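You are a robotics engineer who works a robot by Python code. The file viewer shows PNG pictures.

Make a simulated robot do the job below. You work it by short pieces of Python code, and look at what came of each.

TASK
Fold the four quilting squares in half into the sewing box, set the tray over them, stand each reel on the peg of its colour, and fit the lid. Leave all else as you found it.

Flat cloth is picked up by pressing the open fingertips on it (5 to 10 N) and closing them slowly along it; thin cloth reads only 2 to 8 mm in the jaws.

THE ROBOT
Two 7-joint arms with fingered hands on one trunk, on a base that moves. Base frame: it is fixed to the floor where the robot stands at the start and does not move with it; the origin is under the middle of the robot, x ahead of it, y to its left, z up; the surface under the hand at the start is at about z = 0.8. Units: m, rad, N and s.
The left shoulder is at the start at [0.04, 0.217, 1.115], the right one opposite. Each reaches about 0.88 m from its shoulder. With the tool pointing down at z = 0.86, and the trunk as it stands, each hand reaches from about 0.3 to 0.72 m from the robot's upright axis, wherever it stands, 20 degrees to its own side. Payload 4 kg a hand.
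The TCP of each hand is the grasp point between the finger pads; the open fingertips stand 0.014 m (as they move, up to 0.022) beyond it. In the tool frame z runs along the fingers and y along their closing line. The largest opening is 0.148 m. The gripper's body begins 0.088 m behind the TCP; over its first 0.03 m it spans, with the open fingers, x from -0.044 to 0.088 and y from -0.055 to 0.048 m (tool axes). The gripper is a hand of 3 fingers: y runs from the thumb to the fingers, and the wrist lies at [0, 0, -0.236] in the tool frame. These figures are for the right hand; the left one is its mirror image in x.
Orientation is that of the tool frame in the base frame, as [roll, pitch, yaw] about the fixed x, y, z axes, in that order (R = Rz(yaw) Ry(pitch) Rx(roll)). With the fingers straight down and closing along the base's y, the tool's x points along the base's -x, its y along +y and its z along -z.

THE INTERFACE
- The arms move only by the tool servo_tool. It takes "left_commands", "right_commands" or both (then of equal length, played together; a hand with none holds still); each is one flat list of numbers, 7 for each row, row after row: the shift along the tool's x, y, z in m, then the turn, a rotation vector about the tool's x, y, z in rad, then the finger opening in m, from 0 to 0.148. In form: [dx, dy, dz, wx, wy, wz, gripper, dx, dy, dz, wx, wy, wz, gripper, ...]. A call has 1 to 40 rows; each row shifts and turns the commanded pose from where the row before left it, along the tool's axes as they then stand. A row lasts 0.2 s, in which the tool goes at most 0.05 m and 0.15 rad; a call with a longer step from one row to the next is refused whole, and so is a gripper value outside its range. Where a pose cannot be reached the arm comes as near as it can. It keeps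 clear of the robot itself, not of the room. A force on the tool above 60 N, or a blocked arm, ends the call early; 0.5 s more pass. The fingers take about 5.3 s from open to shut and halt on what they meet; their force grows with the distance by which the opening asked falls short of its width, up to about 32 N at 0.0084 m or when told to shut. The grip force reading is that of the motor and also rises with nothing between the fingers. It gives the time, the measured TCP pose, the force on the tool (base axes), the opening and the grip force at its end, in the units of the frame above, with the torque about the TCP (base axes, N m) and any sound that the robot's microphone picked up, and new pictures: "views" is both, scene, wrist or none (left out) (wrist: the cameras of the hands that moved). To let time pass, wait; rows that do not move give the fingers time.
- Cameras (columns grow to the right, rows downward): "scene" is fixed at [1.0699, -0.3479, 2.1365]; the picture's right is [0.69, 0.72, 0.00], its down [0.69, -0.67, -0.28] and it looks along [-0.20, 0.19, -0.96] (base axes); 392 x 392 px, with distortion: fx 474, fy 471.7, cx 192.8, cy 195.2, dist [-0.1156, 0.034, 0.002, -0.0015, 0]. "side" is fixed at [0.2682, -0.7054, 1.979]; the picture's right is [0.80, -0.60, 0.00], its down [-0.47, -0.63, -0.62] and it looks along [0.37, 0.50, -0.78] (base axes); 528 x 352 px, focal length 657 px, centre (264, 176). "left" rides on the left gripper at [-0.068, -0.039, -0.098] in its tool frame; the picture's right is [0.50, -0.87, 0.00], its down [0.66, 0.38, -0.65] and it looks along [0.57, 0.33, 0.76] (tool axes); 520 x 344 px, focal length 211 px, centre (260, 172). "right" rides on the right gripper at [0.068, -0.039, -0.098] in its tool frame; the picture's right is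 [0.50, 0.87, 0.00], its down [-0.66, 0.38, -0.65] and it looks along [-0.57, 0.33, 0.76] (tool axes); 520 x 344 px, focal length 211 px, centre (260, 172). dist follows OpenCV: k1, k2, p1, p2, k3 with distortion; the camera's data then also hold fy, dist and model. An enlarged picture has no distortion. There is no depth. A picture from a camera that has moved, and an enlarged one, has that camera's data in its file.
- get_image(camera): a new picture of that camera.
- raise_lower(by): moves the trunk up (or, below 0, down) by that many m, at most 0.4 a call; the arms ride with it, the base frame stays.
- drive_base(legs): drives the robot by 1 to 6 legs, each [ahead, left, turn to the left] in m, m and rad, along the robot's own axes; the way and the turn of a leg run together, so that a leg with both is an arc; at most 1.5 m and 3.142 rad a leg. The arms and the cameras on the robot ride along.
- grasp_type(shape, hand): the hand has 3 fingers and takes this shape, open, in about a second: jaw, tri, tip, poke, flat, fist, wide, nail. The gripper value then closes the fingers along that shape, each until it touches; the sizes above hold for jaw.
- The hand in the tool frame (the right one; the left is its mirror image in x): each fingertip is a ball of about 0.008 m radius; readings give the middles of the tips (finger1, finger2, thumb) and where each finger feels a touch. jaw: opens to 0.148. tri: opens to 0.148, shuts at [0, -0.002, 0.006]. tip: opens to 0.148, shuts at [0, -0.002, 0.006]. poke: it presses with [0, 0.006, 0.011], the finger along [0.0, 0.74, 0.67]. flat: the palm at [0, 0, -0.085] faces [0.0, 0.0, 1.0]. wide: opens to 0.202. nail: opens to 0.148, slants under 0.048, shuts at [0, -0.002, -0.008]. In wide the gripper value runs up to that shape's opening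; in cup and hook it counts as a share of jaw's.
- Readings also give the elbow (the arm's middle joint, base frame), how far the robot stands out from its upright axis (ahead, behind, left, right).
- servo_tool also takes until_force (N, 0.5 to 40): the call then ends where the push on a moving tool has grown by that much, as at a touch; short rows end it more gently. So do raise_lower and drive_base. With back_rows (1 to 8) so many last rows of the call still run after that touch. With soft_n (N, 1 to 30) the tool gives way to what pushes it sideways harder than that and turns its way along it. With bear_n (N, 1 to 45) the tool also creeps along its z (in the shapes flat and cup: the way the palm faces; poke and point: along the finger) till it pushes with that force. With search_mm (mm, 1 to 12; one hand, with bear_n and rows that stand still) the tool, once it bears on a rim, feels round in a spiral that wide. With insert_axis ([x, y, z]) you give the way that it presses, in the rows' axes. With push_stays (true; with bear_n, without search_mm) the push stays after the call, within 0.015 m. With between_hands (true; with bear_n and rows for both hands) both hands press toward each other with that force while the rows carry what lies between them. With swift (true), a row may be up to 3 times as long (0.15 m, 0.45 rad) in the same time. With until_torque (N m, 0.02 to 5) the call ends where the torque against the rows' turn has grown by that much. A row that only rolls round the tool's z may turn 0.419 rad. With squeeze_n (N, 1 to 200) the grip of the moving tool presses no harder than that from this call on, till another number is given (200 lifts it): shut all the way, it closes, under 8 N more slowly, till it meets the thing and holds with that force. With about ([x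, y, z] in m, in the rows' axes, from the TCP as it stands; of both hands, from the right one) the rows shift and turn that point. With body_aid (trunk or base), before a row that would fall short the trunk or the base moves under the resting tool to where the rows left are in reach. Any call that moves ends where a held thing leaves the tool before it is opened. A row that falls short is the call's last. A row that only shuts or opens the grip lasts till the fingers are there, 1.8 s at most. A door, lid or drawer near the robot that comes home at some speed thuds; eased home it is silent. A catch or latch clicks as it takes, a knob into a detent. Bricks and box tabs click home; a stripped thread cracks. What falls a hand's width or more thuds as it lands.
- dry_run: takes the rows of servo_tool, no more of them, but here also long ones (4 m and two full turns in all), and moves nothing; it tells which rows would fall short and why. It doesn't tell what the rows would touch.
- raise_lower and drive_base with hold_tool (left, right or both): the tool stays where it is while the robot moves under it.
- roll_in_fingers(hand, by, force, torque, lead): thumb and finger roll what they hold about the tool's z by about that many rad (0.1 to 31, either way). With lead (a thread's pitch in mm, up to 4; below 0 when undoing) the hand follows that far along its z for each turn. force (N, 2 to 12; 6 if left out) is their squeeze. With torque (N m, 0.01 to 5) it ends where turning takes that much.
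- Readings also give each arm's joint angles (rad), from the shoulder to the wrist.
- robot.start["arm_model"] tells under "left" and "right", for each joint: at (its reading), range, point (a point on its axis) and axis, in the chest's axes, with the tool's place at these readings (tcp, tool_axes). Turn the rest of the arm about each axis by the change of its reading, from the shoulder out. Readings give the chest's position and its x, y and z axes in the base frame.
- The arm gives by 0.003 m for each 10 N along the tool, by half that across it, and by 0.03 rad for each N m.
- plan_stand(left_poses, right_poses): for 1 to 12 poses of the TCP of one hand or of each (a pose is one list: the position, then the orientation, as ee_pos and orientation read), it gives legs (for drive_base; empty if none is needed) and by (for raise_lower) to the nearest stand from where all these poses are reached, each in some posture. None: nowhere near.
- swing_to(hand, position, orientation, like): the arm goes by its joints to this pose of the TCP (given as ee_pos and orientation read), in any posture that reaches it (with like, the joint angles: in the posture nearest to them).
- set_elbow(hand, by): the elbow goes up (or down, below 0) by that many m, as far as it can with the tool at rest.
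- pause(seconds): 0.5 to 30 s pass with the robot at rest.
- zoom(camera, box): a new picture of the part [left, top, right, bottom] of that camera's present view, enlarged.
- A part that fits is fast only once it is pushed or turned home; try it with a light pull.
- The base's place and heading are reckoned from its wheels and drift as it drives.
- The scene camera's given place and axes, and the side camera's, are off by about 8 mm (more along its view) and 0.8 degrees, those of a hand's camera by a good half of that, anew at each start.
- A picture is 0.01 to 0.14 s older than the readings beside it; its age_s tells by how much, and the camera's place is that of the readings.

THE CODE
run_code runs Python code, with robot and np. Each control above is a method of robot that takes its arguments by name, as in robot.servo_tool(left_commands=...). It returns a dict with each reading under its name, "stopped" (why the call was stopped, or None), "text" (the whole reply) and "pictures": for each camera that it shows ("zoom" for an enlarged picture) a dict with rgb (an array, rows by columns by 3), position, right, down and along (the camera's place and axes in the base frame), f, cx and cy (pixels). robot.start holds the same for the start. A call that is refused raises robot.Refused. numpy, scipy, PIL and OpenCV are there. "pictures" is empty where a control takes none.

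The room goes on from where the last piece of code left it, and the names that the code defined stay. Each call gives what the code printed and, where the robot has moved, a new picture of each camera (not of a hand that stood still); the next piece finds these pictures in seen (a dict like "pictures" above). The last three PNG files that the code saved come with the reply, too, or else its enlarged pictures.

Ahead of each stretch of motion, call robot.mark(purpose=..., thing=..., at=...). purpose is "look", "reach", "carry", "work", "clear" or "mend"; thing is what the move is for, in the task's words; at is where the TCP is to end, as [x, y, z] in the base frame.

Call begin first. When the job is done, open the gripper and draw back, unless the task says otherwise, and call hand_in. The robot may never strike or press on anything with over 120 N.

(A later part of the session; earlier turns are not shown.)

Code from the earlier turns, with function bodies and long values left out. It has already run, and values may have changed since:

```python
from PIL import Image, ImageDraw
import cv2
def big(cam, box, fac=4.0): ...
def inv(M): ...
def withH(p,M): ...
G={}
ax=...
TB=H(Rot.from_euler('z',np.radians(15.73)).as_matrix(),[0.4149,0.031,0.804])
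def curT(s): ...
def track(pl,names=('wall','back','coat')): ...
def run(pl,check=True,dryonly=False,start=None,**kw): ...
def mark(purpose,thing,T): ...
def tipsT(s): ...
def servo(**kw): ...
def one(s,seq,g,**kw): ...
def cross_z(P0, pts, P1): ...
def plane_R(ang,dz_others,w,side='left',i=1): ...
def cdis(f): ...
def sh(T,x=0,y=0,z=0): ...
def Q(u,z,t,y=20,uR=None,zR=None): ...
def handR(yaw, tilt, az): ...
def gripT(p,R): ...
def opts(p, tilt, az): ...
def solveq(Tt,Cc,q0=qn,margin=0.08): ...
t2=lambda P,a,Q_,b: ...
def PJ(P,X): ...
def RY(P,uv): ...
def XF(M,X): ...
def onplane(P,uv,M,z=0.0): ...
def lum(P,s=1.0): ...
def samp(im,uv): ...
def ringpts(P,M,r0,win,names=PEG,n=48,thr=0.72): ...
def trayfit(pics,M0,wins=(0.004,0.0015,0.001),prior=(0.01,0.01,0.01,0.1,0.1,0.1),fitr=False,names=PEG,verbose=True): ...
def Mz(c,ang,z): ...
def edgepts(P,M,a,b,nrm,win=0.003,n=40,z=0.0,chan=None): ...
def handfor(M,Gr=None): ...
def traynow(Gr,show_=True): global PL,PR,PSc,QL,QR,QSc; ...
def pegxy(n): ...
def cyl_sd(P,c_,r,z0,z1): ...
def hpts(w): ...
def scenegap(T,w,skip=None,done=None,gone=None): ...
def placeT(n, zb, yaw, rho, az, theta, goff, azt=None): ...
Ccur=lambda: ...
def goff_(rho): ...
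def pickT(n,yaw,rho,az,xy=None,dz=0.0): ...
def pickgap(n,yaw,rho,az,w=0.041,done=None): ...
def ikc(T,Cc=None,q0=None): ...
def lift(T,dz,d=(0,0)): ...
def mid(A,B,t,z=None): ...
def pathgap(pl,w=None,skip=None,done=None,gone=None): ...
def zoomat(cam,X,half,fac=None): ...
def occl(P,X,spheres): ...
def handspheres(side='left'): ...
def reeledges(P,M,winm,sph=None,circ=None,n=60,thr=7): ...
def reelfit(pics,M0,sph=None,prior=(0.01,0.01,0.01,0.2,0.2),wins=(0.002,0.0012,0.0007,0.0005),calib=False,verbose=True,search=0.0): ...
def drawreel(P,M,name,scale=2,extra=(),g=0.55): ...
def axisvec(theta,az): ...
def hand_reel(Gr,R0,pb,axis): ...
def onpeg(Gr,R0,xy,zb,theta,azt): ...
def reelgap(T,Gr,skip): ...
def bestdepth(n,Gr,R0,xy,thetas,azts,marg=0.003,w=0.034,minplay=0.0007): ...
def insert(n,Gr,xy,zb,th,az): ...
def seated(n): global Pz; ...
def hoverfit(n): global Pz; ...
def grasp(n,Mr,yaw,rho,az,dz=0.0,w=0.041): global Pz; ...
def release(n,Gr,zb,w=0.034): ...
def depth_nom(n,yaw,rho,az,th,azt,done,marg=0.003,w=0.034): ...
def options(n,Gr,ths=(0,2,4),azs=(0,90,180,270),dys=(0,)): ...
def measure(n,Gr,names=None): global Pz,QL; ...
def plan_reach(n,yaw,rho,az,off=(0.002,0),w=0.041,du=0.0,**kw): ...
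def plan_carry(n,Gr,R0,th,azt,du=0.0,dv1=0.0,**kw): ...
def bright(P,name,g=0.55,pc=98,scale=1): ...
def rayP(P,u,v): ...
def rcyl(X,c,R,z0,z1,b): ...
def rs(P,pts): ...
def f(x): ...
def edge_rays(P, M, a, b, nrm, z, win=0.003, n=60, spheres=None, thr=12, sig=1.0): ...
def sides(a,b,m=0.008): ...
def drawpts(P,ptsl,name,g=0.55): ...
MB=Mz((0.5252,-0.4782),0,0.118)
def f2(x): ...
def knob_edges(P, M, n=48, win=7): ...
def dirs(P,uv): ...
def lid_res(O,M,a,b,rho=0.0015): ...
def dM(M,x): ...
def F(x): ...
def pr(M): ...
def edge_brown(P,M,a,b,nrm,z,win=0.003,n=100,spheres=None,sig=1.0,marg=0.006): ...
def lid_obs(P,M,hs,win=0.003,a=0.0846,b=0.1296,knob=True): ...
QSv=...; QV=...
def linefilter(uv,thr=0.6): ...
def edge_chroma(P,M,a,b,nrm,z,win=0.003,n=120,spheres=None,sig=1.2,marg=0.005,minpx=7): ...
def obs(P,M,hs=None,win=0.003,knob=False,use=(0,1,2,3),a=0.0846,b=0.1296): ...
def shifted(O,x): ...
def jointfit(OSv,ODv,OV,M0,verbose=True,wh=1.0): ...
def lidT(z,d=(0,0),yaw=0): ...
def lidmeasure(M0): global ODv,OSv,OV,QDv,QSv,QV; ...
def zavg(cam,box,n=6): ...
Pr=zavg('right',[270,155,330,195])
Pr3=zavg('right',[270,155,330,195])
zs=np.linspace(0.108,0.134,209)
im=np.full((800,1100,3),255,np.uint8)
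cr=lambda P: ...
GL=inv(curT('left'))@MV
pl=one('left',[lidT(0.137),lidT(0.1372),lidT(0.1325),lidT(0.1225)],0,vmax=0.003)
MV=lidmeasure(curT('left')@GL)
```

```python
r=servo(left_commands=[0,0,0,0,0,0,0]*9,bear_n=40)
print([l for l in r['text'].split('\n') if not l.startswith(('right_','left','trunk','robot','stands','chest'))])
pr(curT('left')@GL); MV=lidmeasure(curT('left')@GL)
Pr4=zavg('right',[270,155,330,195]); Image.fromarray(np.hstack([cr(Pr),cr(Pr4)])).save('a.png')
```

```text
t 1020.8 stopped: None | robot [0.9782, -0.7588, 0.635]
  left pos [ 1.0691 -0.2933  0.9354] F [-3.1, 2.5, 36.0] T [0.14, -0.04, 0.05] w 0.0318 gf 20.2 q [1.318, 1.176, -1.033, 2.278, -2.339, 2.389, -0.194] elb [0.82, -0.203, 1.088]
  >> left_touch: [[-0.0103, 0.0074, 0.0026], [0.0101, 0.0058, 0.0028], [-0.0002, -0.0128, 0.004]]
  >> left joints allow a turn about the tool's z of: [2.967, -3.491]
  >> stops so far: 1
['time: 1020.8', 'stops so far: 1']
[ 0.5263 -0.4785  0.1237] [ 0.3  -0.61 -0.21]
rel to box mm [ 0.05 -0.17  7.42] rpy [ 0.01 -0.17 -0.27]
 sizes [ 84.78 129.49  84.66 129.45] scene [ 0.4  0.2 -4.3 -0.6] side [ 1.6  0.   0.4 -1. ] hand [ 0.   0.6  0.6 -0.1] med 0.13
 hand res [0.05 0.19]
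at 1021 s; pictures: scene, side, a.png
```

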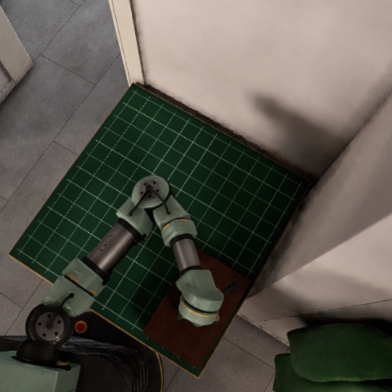

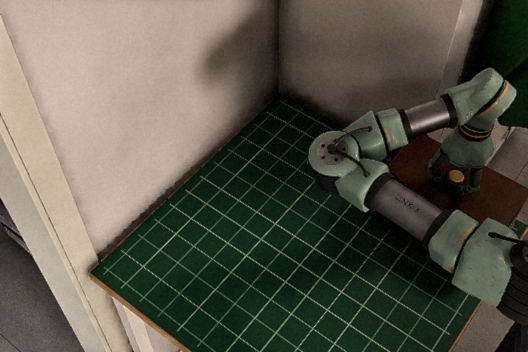

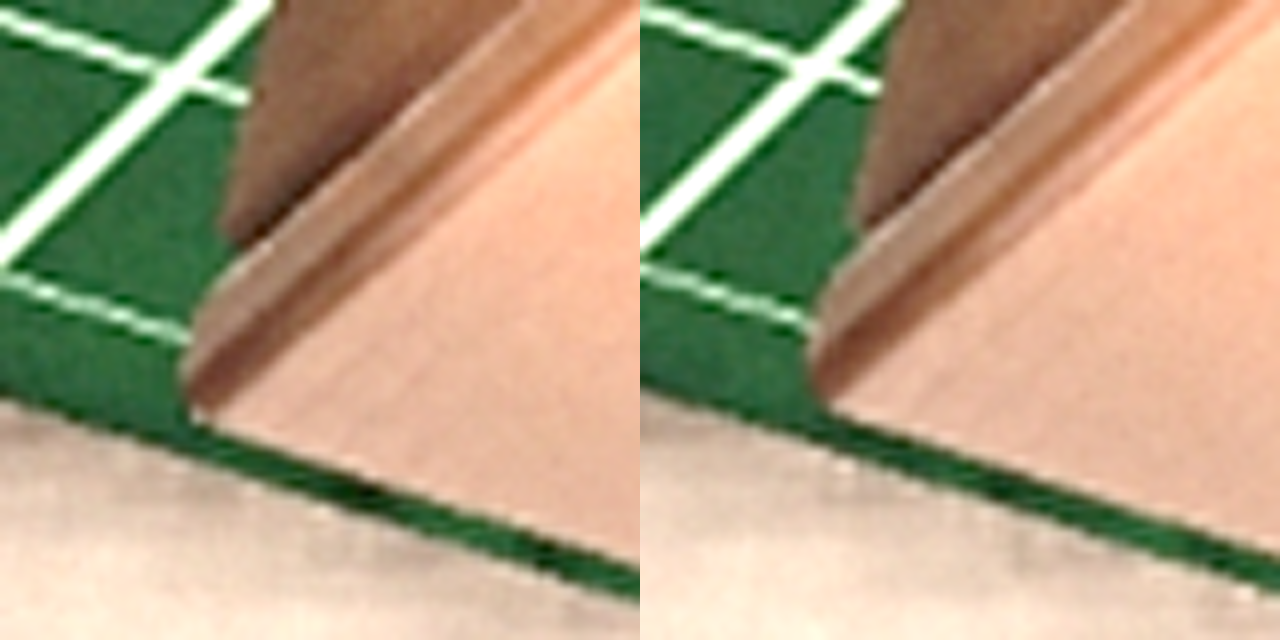

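```python
r=servo(left_commands=[0,0,-0.003,0,0,0,0]*4+[0,0,-0.001,0,0,0,0]*3+[0,0,0,0,0,0,0]*2)
pr(curT('left')@GL); MV=lidmeasure(curT('left')@GL); Image.fromarray(QSv['rgb'][::2,::2]).save('a.png')
```

```text
t 1022.7 stopped: None | robot [0.9783, -0.7588, 0.635]
  left pos [ 1.0683 -0.2933  0.9366] F [-0.4, -1.4, 4.6] T [0.09, 0.05, -0.01] w 0.0304 gf 19.7 q [1.33, 1.175, -1.038, 2.276, -2.33, 2.402, -0.199] elb [0.82, -0.202, 1.09]
  >> left_touch: [[-0.0104, 0.0077, 0.001], [0.0089, 0.0062, 0.0019], [-0.0007, -0.0132, 0.0023]]
  >> left joints allow a turn about the tool's z of: [2.967, -3.491]
  >> stops so far: 1
[ 0.5254 -0.4783  0.1249] [-0.09  0.14 -0.32]
rel to box mm [ 0.08 -0.09  7.43] rpy [-0.02 -0.2  -0.28]
 sizes [ 84.79 129.51  84.67 129.47] scene [ 0.4  0.2 -4.1 -0.6] side [ 1.6  0.   0.4 -0.8] hand [ 0.1  0.6  0.5 -0.2] med 0.13
 hand res [0.04 0.22]
at 1023 s; pictures: scene, side, a.png
```

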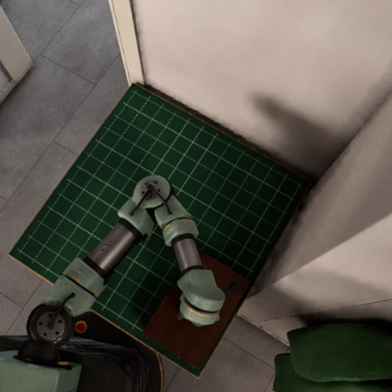

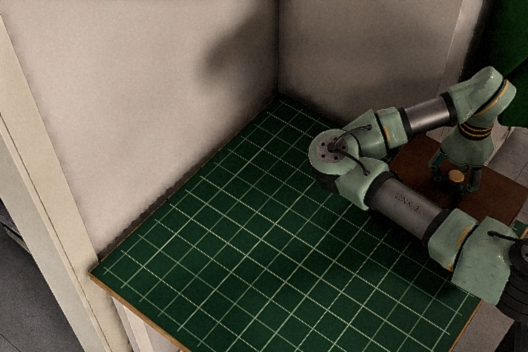

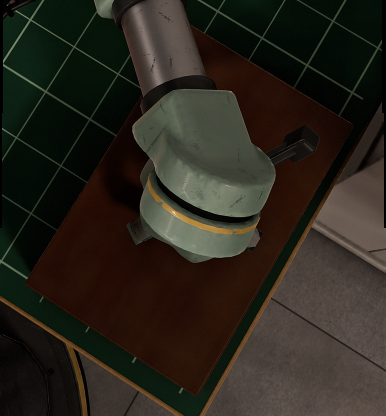

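```python
r=servo(left_commands=[0,0,-0.0014,0,0,0,0]*3+[0,0,0,0,0,0,0]*3)
pr(curT('left')@GL); MV=lidmeasure(curT('left')@GL); Image.fromarray(QSv['rgb'][::2,::2]).save('a.png')
```

```text
t 1024.0 stopped: None | robot [0.9782, -0.7588, 0.635]
  left pos [ 1.0685 -0.293   0.9386] F [0.6, -0.6, -2.8] T [0.11, 0.12, 0.01] w 0.0295 gf 19.6 q [1.339, 1.173, -1.04, 2.276, -2.328, 2.409, -0.201] elb [0.821, -0.202, 1.091]
  >> left_touch: [[-0.0098, 0.0062, 0.001], [0.0091, 0.0057, 0.0015], [-0.0017, -0.0128, 0.0015]]
  >> left joints allow a turn about the tool's z of: [2.967, -3.491]
  >> stops so far: 1
[ 0.5256 -0.4781  0.1269] [-0.09  0.14 -0.21]
rel to box mm [0.82 0.09 9.01] rpy [-0.24 -0.45  0.12]
 sizes [ 84.86 129.51  84.67 129.47] scene [ 0.4  0.2 -4.1 -0.7] side [ 1.6 -0.   0.4 -0.8] hand [ 0.1  0.7  0.7 -0.2] med 0.12
 hand res [0.05 0.22]
at 1024 s; pictures: scene, side, a.png
```

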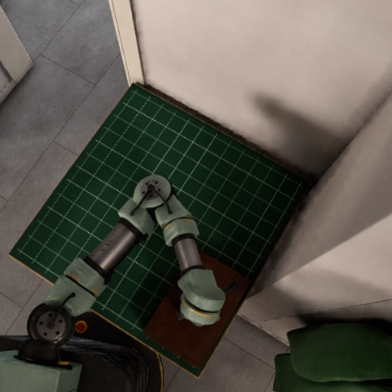

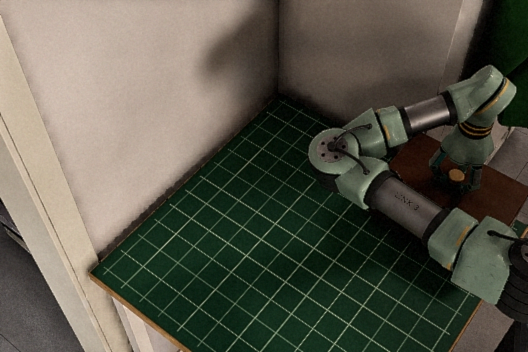

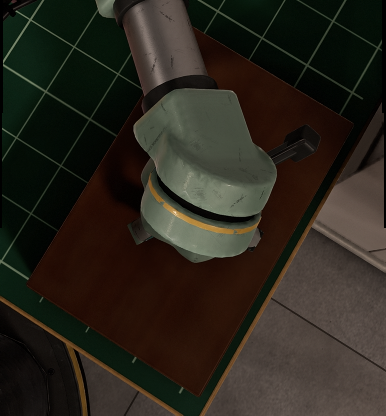

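```python
GL=inv(curT('left'))@MV
mark('work','lid',lidT(0.1254))
pl=one('left',[lidT(0.156)],0,vmax=0.012); r=run(pl)
MV=lidmeasure(curT('left')@GL); GL=inv(curT('left'))@MV
pl=one('left',[lidT(0.138),lidT(0.1325),lidT(0.1225)],0,vmax=0.004)
r=run(pl,until_force=7)
pr(curT('left')@GL); MV=lidmeasure(curT('left')@GL); Image.fromarray(QSv['rgb'][::2,::2]).save('a.png')
if abs(MV[2,3]-0.1254)<0.0005 and MV[2,2]>0.9999:
    r=servo(left_commands=[0,0,0,0,0,0,0]*9,bear_n=45)
    print([l for l in r['text'].split('\n') if not l.startswith(('right_','left','trunk','robot','stands','chest'))])
    MV=lidmeasure(MV)
```

```text
5 rows
t 1025.4 stopped: None | robot [0.9782, -0.7588, 0.635]
  left pos [ 1.0672 -0.2935  0.9677] F [0.4, -0.8, -3.1] T [0.15, 0.05, -0.01] w 0.0295 gf 19.9 q [1.447, 1.161, -1.061, 2.257, -2.316, 2.498, -0.246] elb [0.827, -0.2, 1.108]
  >> left_touch: [[-0.0101, 0.0069, 0.0012], [0.0087, 0.0064, 0.0018], [-0.0008, -0.013, 0.0015]]
  >> left joints allow a turn about the tool's z of: [2.967, -3.491]
  >> stops so far: 1
rel to box mm [-0.45  0.07 37.87] rpy [ 0.14 -0.16  0.13]
 sizes [ 84.81 129.52  84.67 129.47] scene [ 0.4  0.2 -4.1 -0.6] side [ 1.6 -0.   0.3 -1. ] hand [ 0.2  0.8  0.3 -0.9] med 0.13
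 hand res [0.05 0.2 ]
11 rows
t 1027.9 stopped: None | robot [0.9782, -0.7588, 0.635]
  left pos [ 1.0682 -0.2934  0.9368] F [1.5, -0.3, 3.4] T [0.18, 0.1, 0.01] w 0.03 gf 19.6 q [1.346, 1.169, -1.059, 2.272, -2.33, 2.41, -0.201] elb [0.823, -0.202, 1.092]
  >> left_touch: [[-0.0109, 0.0072, 0.0019], [0.0091, 0.0062, 0.0007], [-0.0011, -0.0132, 0.0025]]
  >> left joints allow a turn about the tool's z of: [2.967, -3.491]
  >> stops so far: 1
[ 0.5257 -0.4784  0.125 ] [-0.14  0.25  0.13]
rel to box mm [0.1  0.04 7.5 ] rpy [-0.04 -0.1  -0.46]
 sizes [ 84.81 129.49  84.65 129.44] scene [ 0.4  0.2 -4.4 -0.7] side [ 1.6  0.   0.4 -0.5] hand [0.2 0.5 0.5 2.8] med 0.14
 hand res [0.05 0.22]
t 1030.1 stopped: None | robot [0.9782, -0.7588, 0.635]
  left pos [ 1.0692 -0.2933  0.9351] F [-2.1, 2.8, 42.1] T [0.13, -0.07, 0.03] w 0.0324 gf 19.9 q [1.33, 1.176, -1.052, 2.272, -2.335, 2.384, -0.192] elb [0.82, -0.202, 1.09]
  >> left_touch: [[-0.0109, 0.0072, 0.0042], [0.0091, 0.0066, 0.0023], [0.0006, -0.013, 0.0055]]
  >> left joints allow a turn about the tool's z of: [2.967, -3.491]
  >> stops so far: 1
['time: 1030.1', 'stops so far: 1']
rel to box mm [ 0.12 -0.02  7.41] rpy [-0.05 -0.12 -0.48]
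 sizes [ 84.8  129.48  84.65 129.43] scene [ 0.4  0.2 -4.5 -0.8] side [ 1.6  0.   0.4 -0.4] hand [0.2 0.5 0.4 2.5] med 0.14
 hand res [0.05 0.21]
at 1030 s; pictures: scene, left, side, a.png
```

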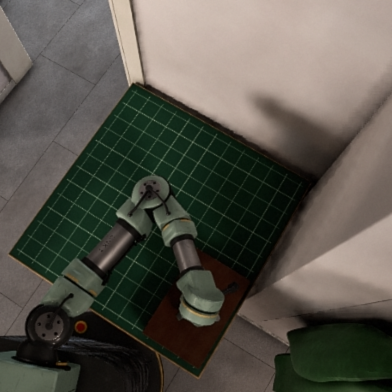

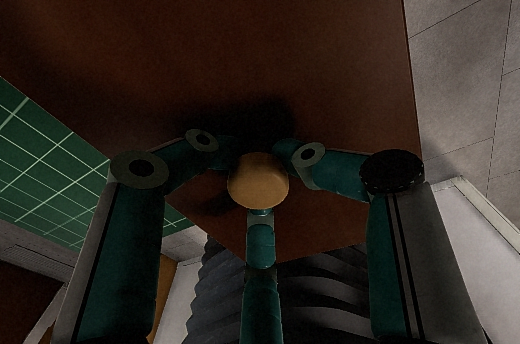

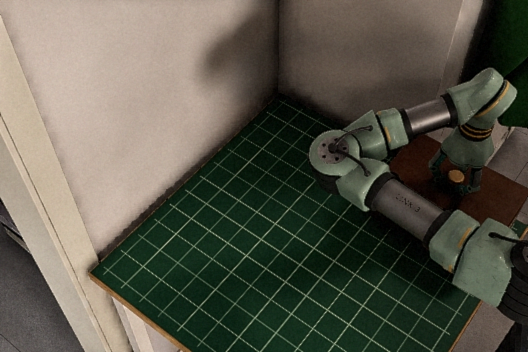

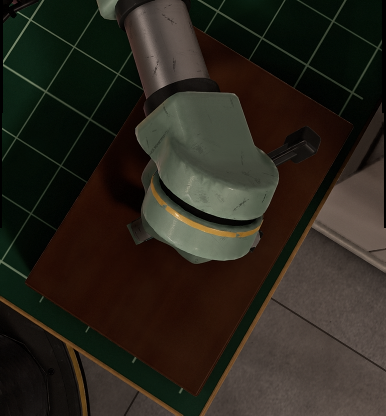

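```python
Tend=gripT((0.40,-0.42,0.26),handR(0,0,0))
mark('clear','lid',Tend)
r=servo(left_commands=[0,0,-0.0044,0,0,0,0]*4+[0,0,-0.001,0,0,0,0.056, 0,0,-0.002,0,0,0,0.056, 0,0,0,0,0,0,0.056])
print(np.round(tipsT('left'),4)); MV=lidmeasure(MV); bright(QV,'a')
```

```text
t 1032.0 stopped: None | robot [0.9782, -0.7588, 0.635]
  left pos [ 1.0671 -0.2942  0.9395] F [-0.7, -0.7, 5.2] T [0.1, 0.02, 0.01] w 0.0583 gf 0.0 q [1.354, 1.171, -1.061, 2.272, -2.323, 2.41, -0.201] elb [0.822, -0.202, 1.093]
  >> left_touch: [-, -, [-0.0019, -0.0383, 0.0132]]
  >> left joints allow a turn about the tool's z of: [2.967, -3.491]
  >> stops so far: 1
[[ 0.5077 -0.4499  0.1359]
 [ 0.5074 -0.5089  0.1359]
 [ 0.5607 -0.4806  0.1339]]
rel to box mm [ 0.1  -0.01  7.33] rpy [-0.07 -0.21 -0.48]
 sizes [ 84.82 129.5   84.65 129.43] scene [ 0.4  0.2 -4.5 -0.7] side [ 1.6  0.   0.4 -0.4] hand [ 0.2  0.6  0.3 -1. ] med 0.14
 hand res [0.05 0.16]
at 1032 s; pictures: scene, left, side, a.png
```

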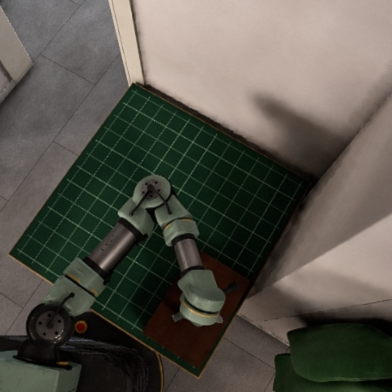

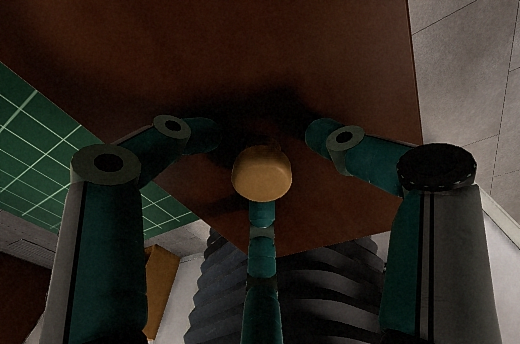

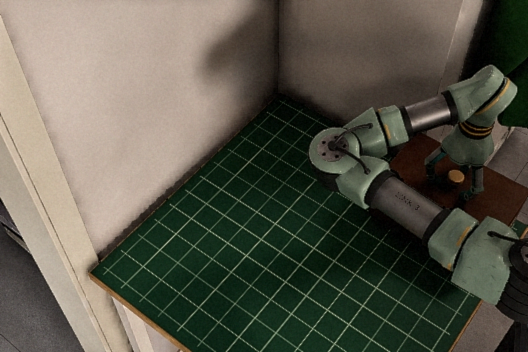

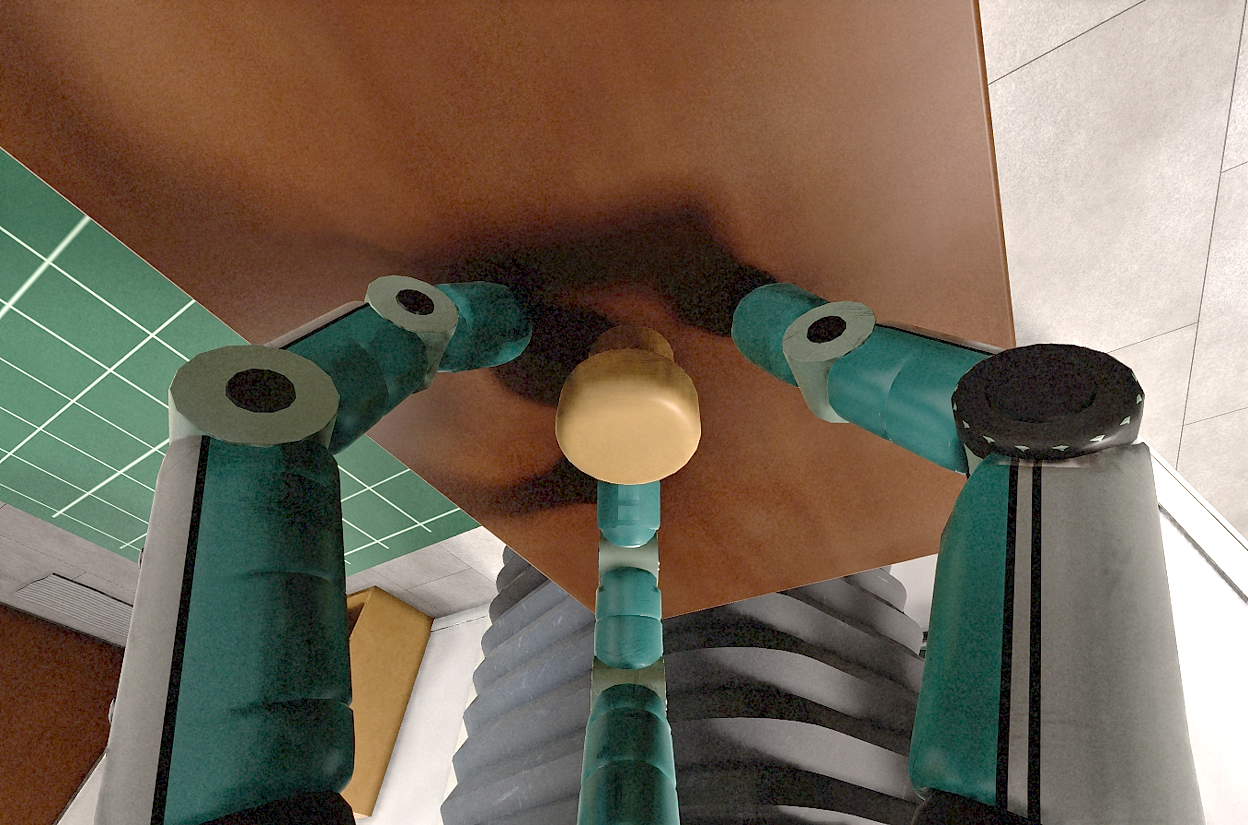

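```python
T0=curT('left'); Tend=gripT((0.34,-0.27,0.205),handR(15,0,0))
pl=one('left',[lift(T0,0.055),gripT((0.47,-0.41,0.205),handR(5,0,0)),Tend],[0.058,0.062,0.085,0.11],vmax=0.035)
t=run(pl,dryonly=True); tr=track(pl); print(tr)
kn=MB[:2,3]; gaps=[]
for T,g in zip(*pl['left']):
    h=hpts(g); P=XF(inv(TB)@T,h[:,:3]); gaps.append((round(float((cyl_sd(P,kn,0.016,0.125,0.156)-h[:,3]).min()),3),round(float((P[:,2]-h[:,3]).min()-0.1254),3)))
print(gaps)
if t['text'].startswith('every') and min(tr['left'][2].values())>0.02 and min(g[0] for g in gaps)>0.006:
    mark('clear','lid',Tend); r=run(pl)
    QSf=withH(big('scene',[135,240,260,375],6.0),G['scene'][0]); bright(QSf,'a')
    QDf=withH(big('side',[360,90,528,270],5.0),G['side'][0]); bright(QDf,'b')
    PL=big('left',[0,0,520,344],2.0); bright(PL,'c')
```

```text
DRY 12 rows: every row is in reach
{'left': (array([ 1.56,  1.76, -1.12,  1.83, -2.56,  2.65, -1.11]), array([ 0.105, -0.365,  0.329]), {'wall': 0.212, 'back': 0.061, 'coat': 0.159})}
[(0.011, 0.009), (0.014, 0.031), (0.029, 0.056), (0.039, 0.063), (0.059, 0.068), (0.084, 0.07), (0.111, 0.07), (0.141, 0.07), (0.172, 0.07), (0.2, 0.07), (0.22, 0.07), (0.229, 0.07)]
12 rows
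t 1035.0 stopped: None | robot [0.9782, -0.7588, 0.635]
  left pos [ 0.834  -0.1393  1.0093] F [1.0, -1.0, 0.6] T [0.19, 0.18, 0.0] w 0.1084 gf 0.1 q [1.365, 1.787, -0.972, 1.838, -2.424, 2.527, -1.026] elb [0.628, -0.301, 1.142]
  >> left joints allow a turn about the tool's z of: [2.269, -4.189]
  >> stops so far: 1
at 1035 s; pictures: scene, left, side, a.png, b.png, c.png
```

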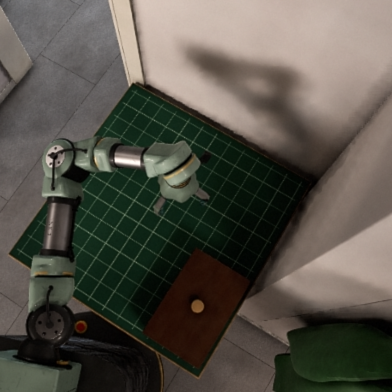

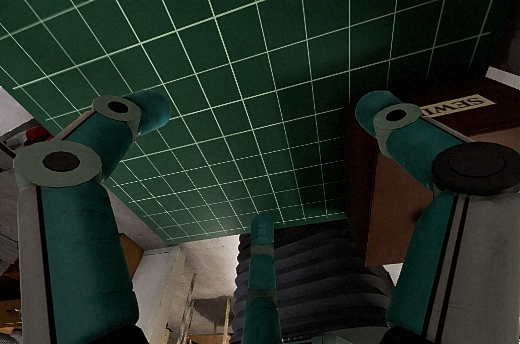

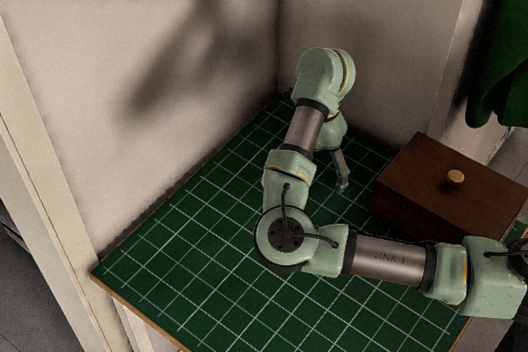

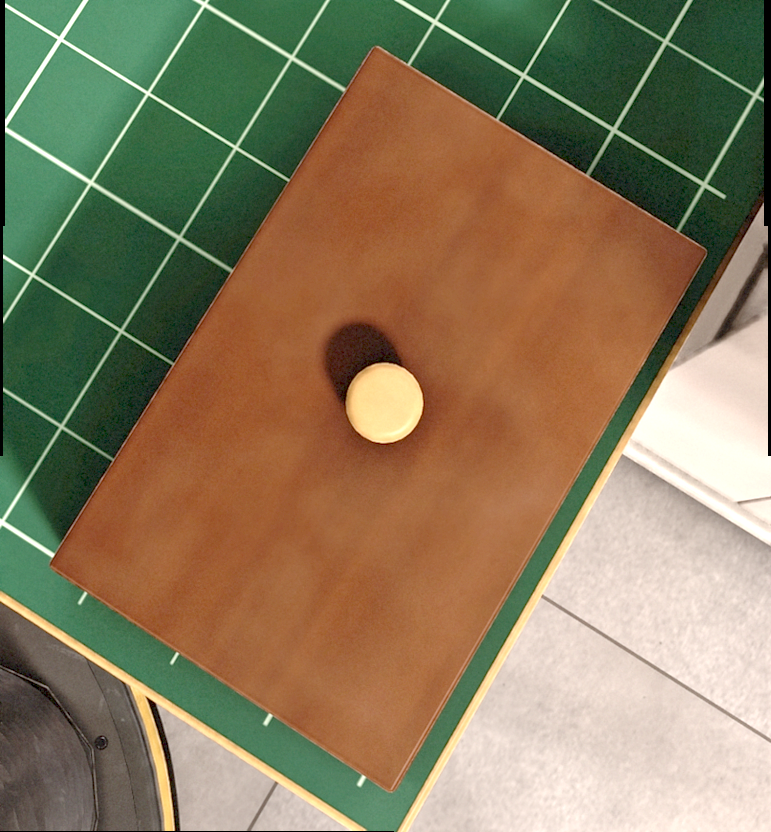

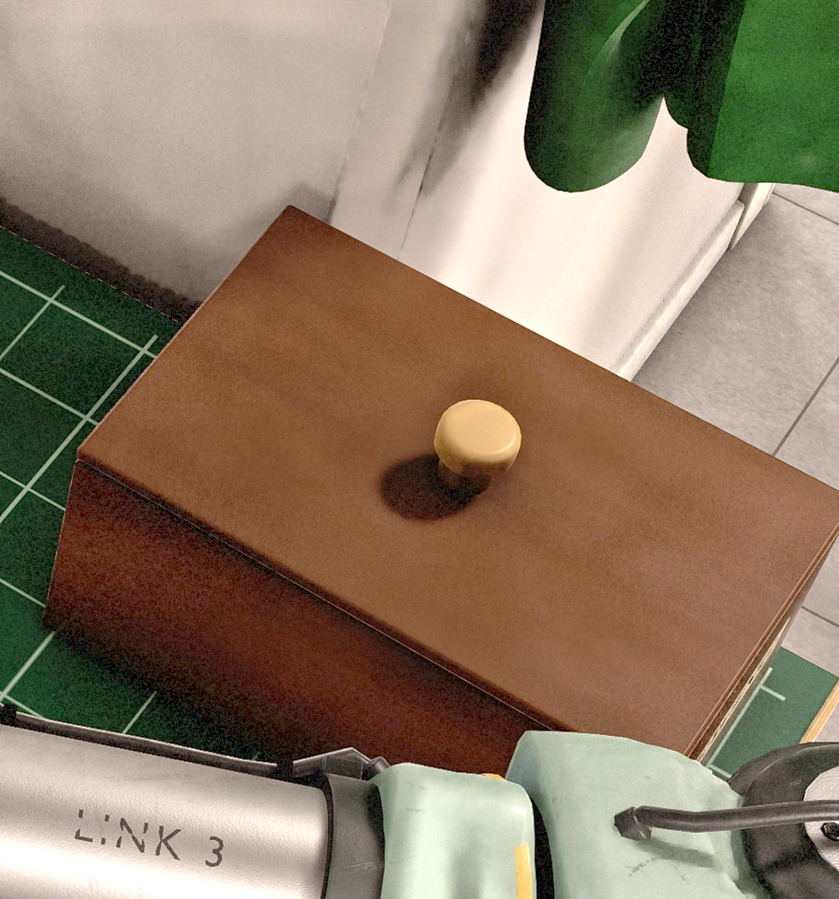

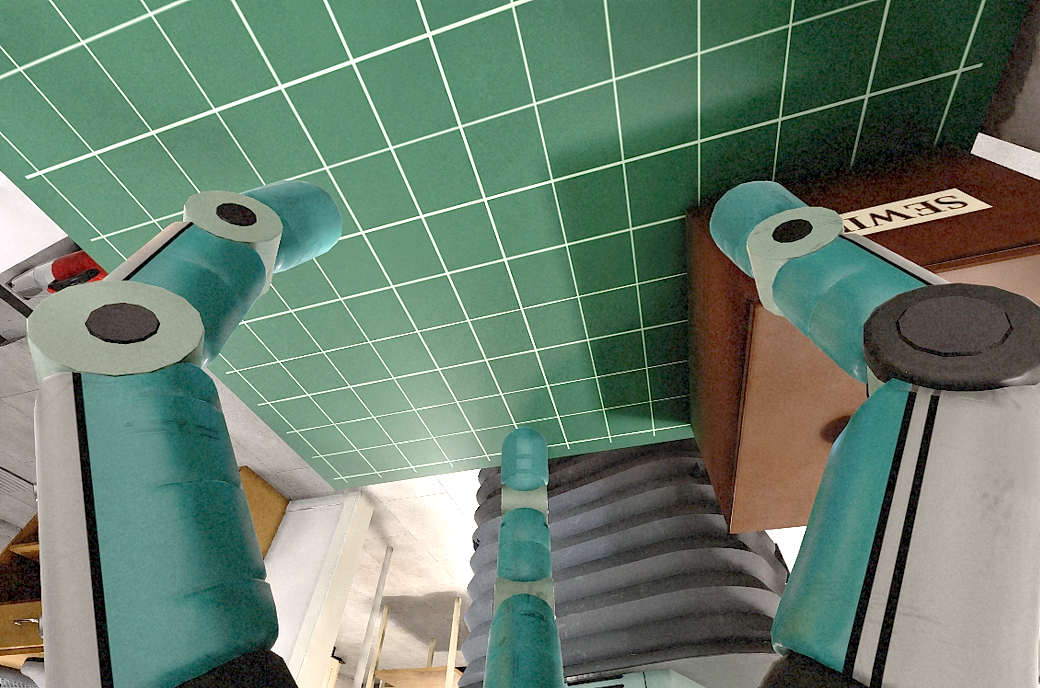

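```python
Pf=zavg('left',[335,140,455,275]); bright(Pf,'a',scale=2)
Pg=zavg('side',[368,170,448,230]); bright(Pg,'b',scale=2)
```

```text
at 1035 s; pictures: a.png, b.png
```

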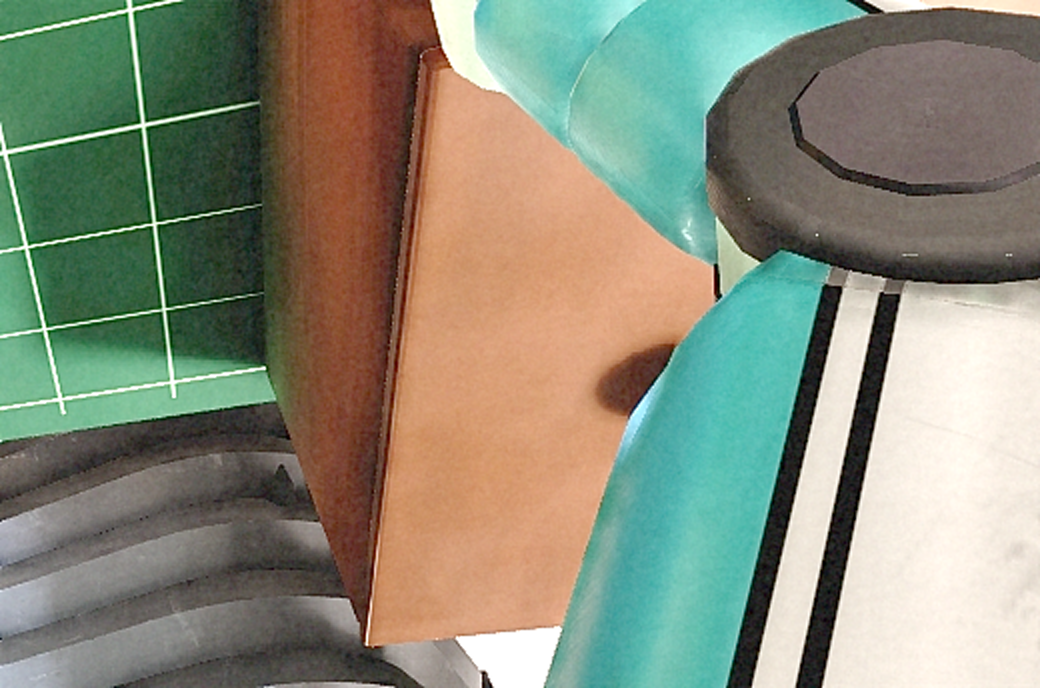

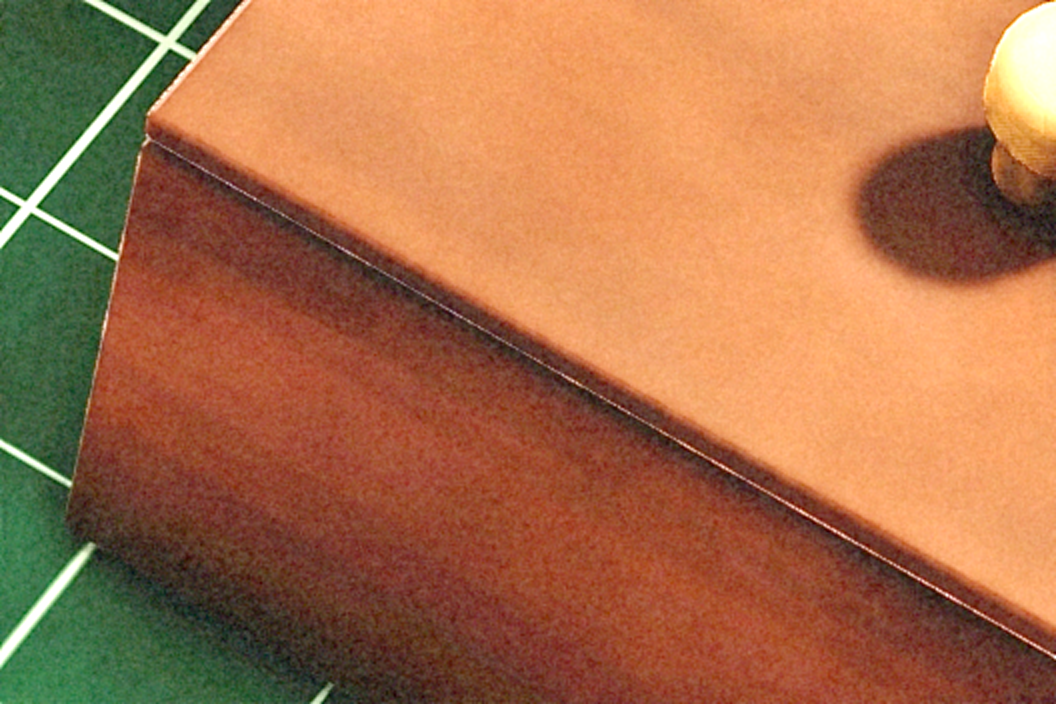

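Request:
hand_in()

```text
Handed in.
```

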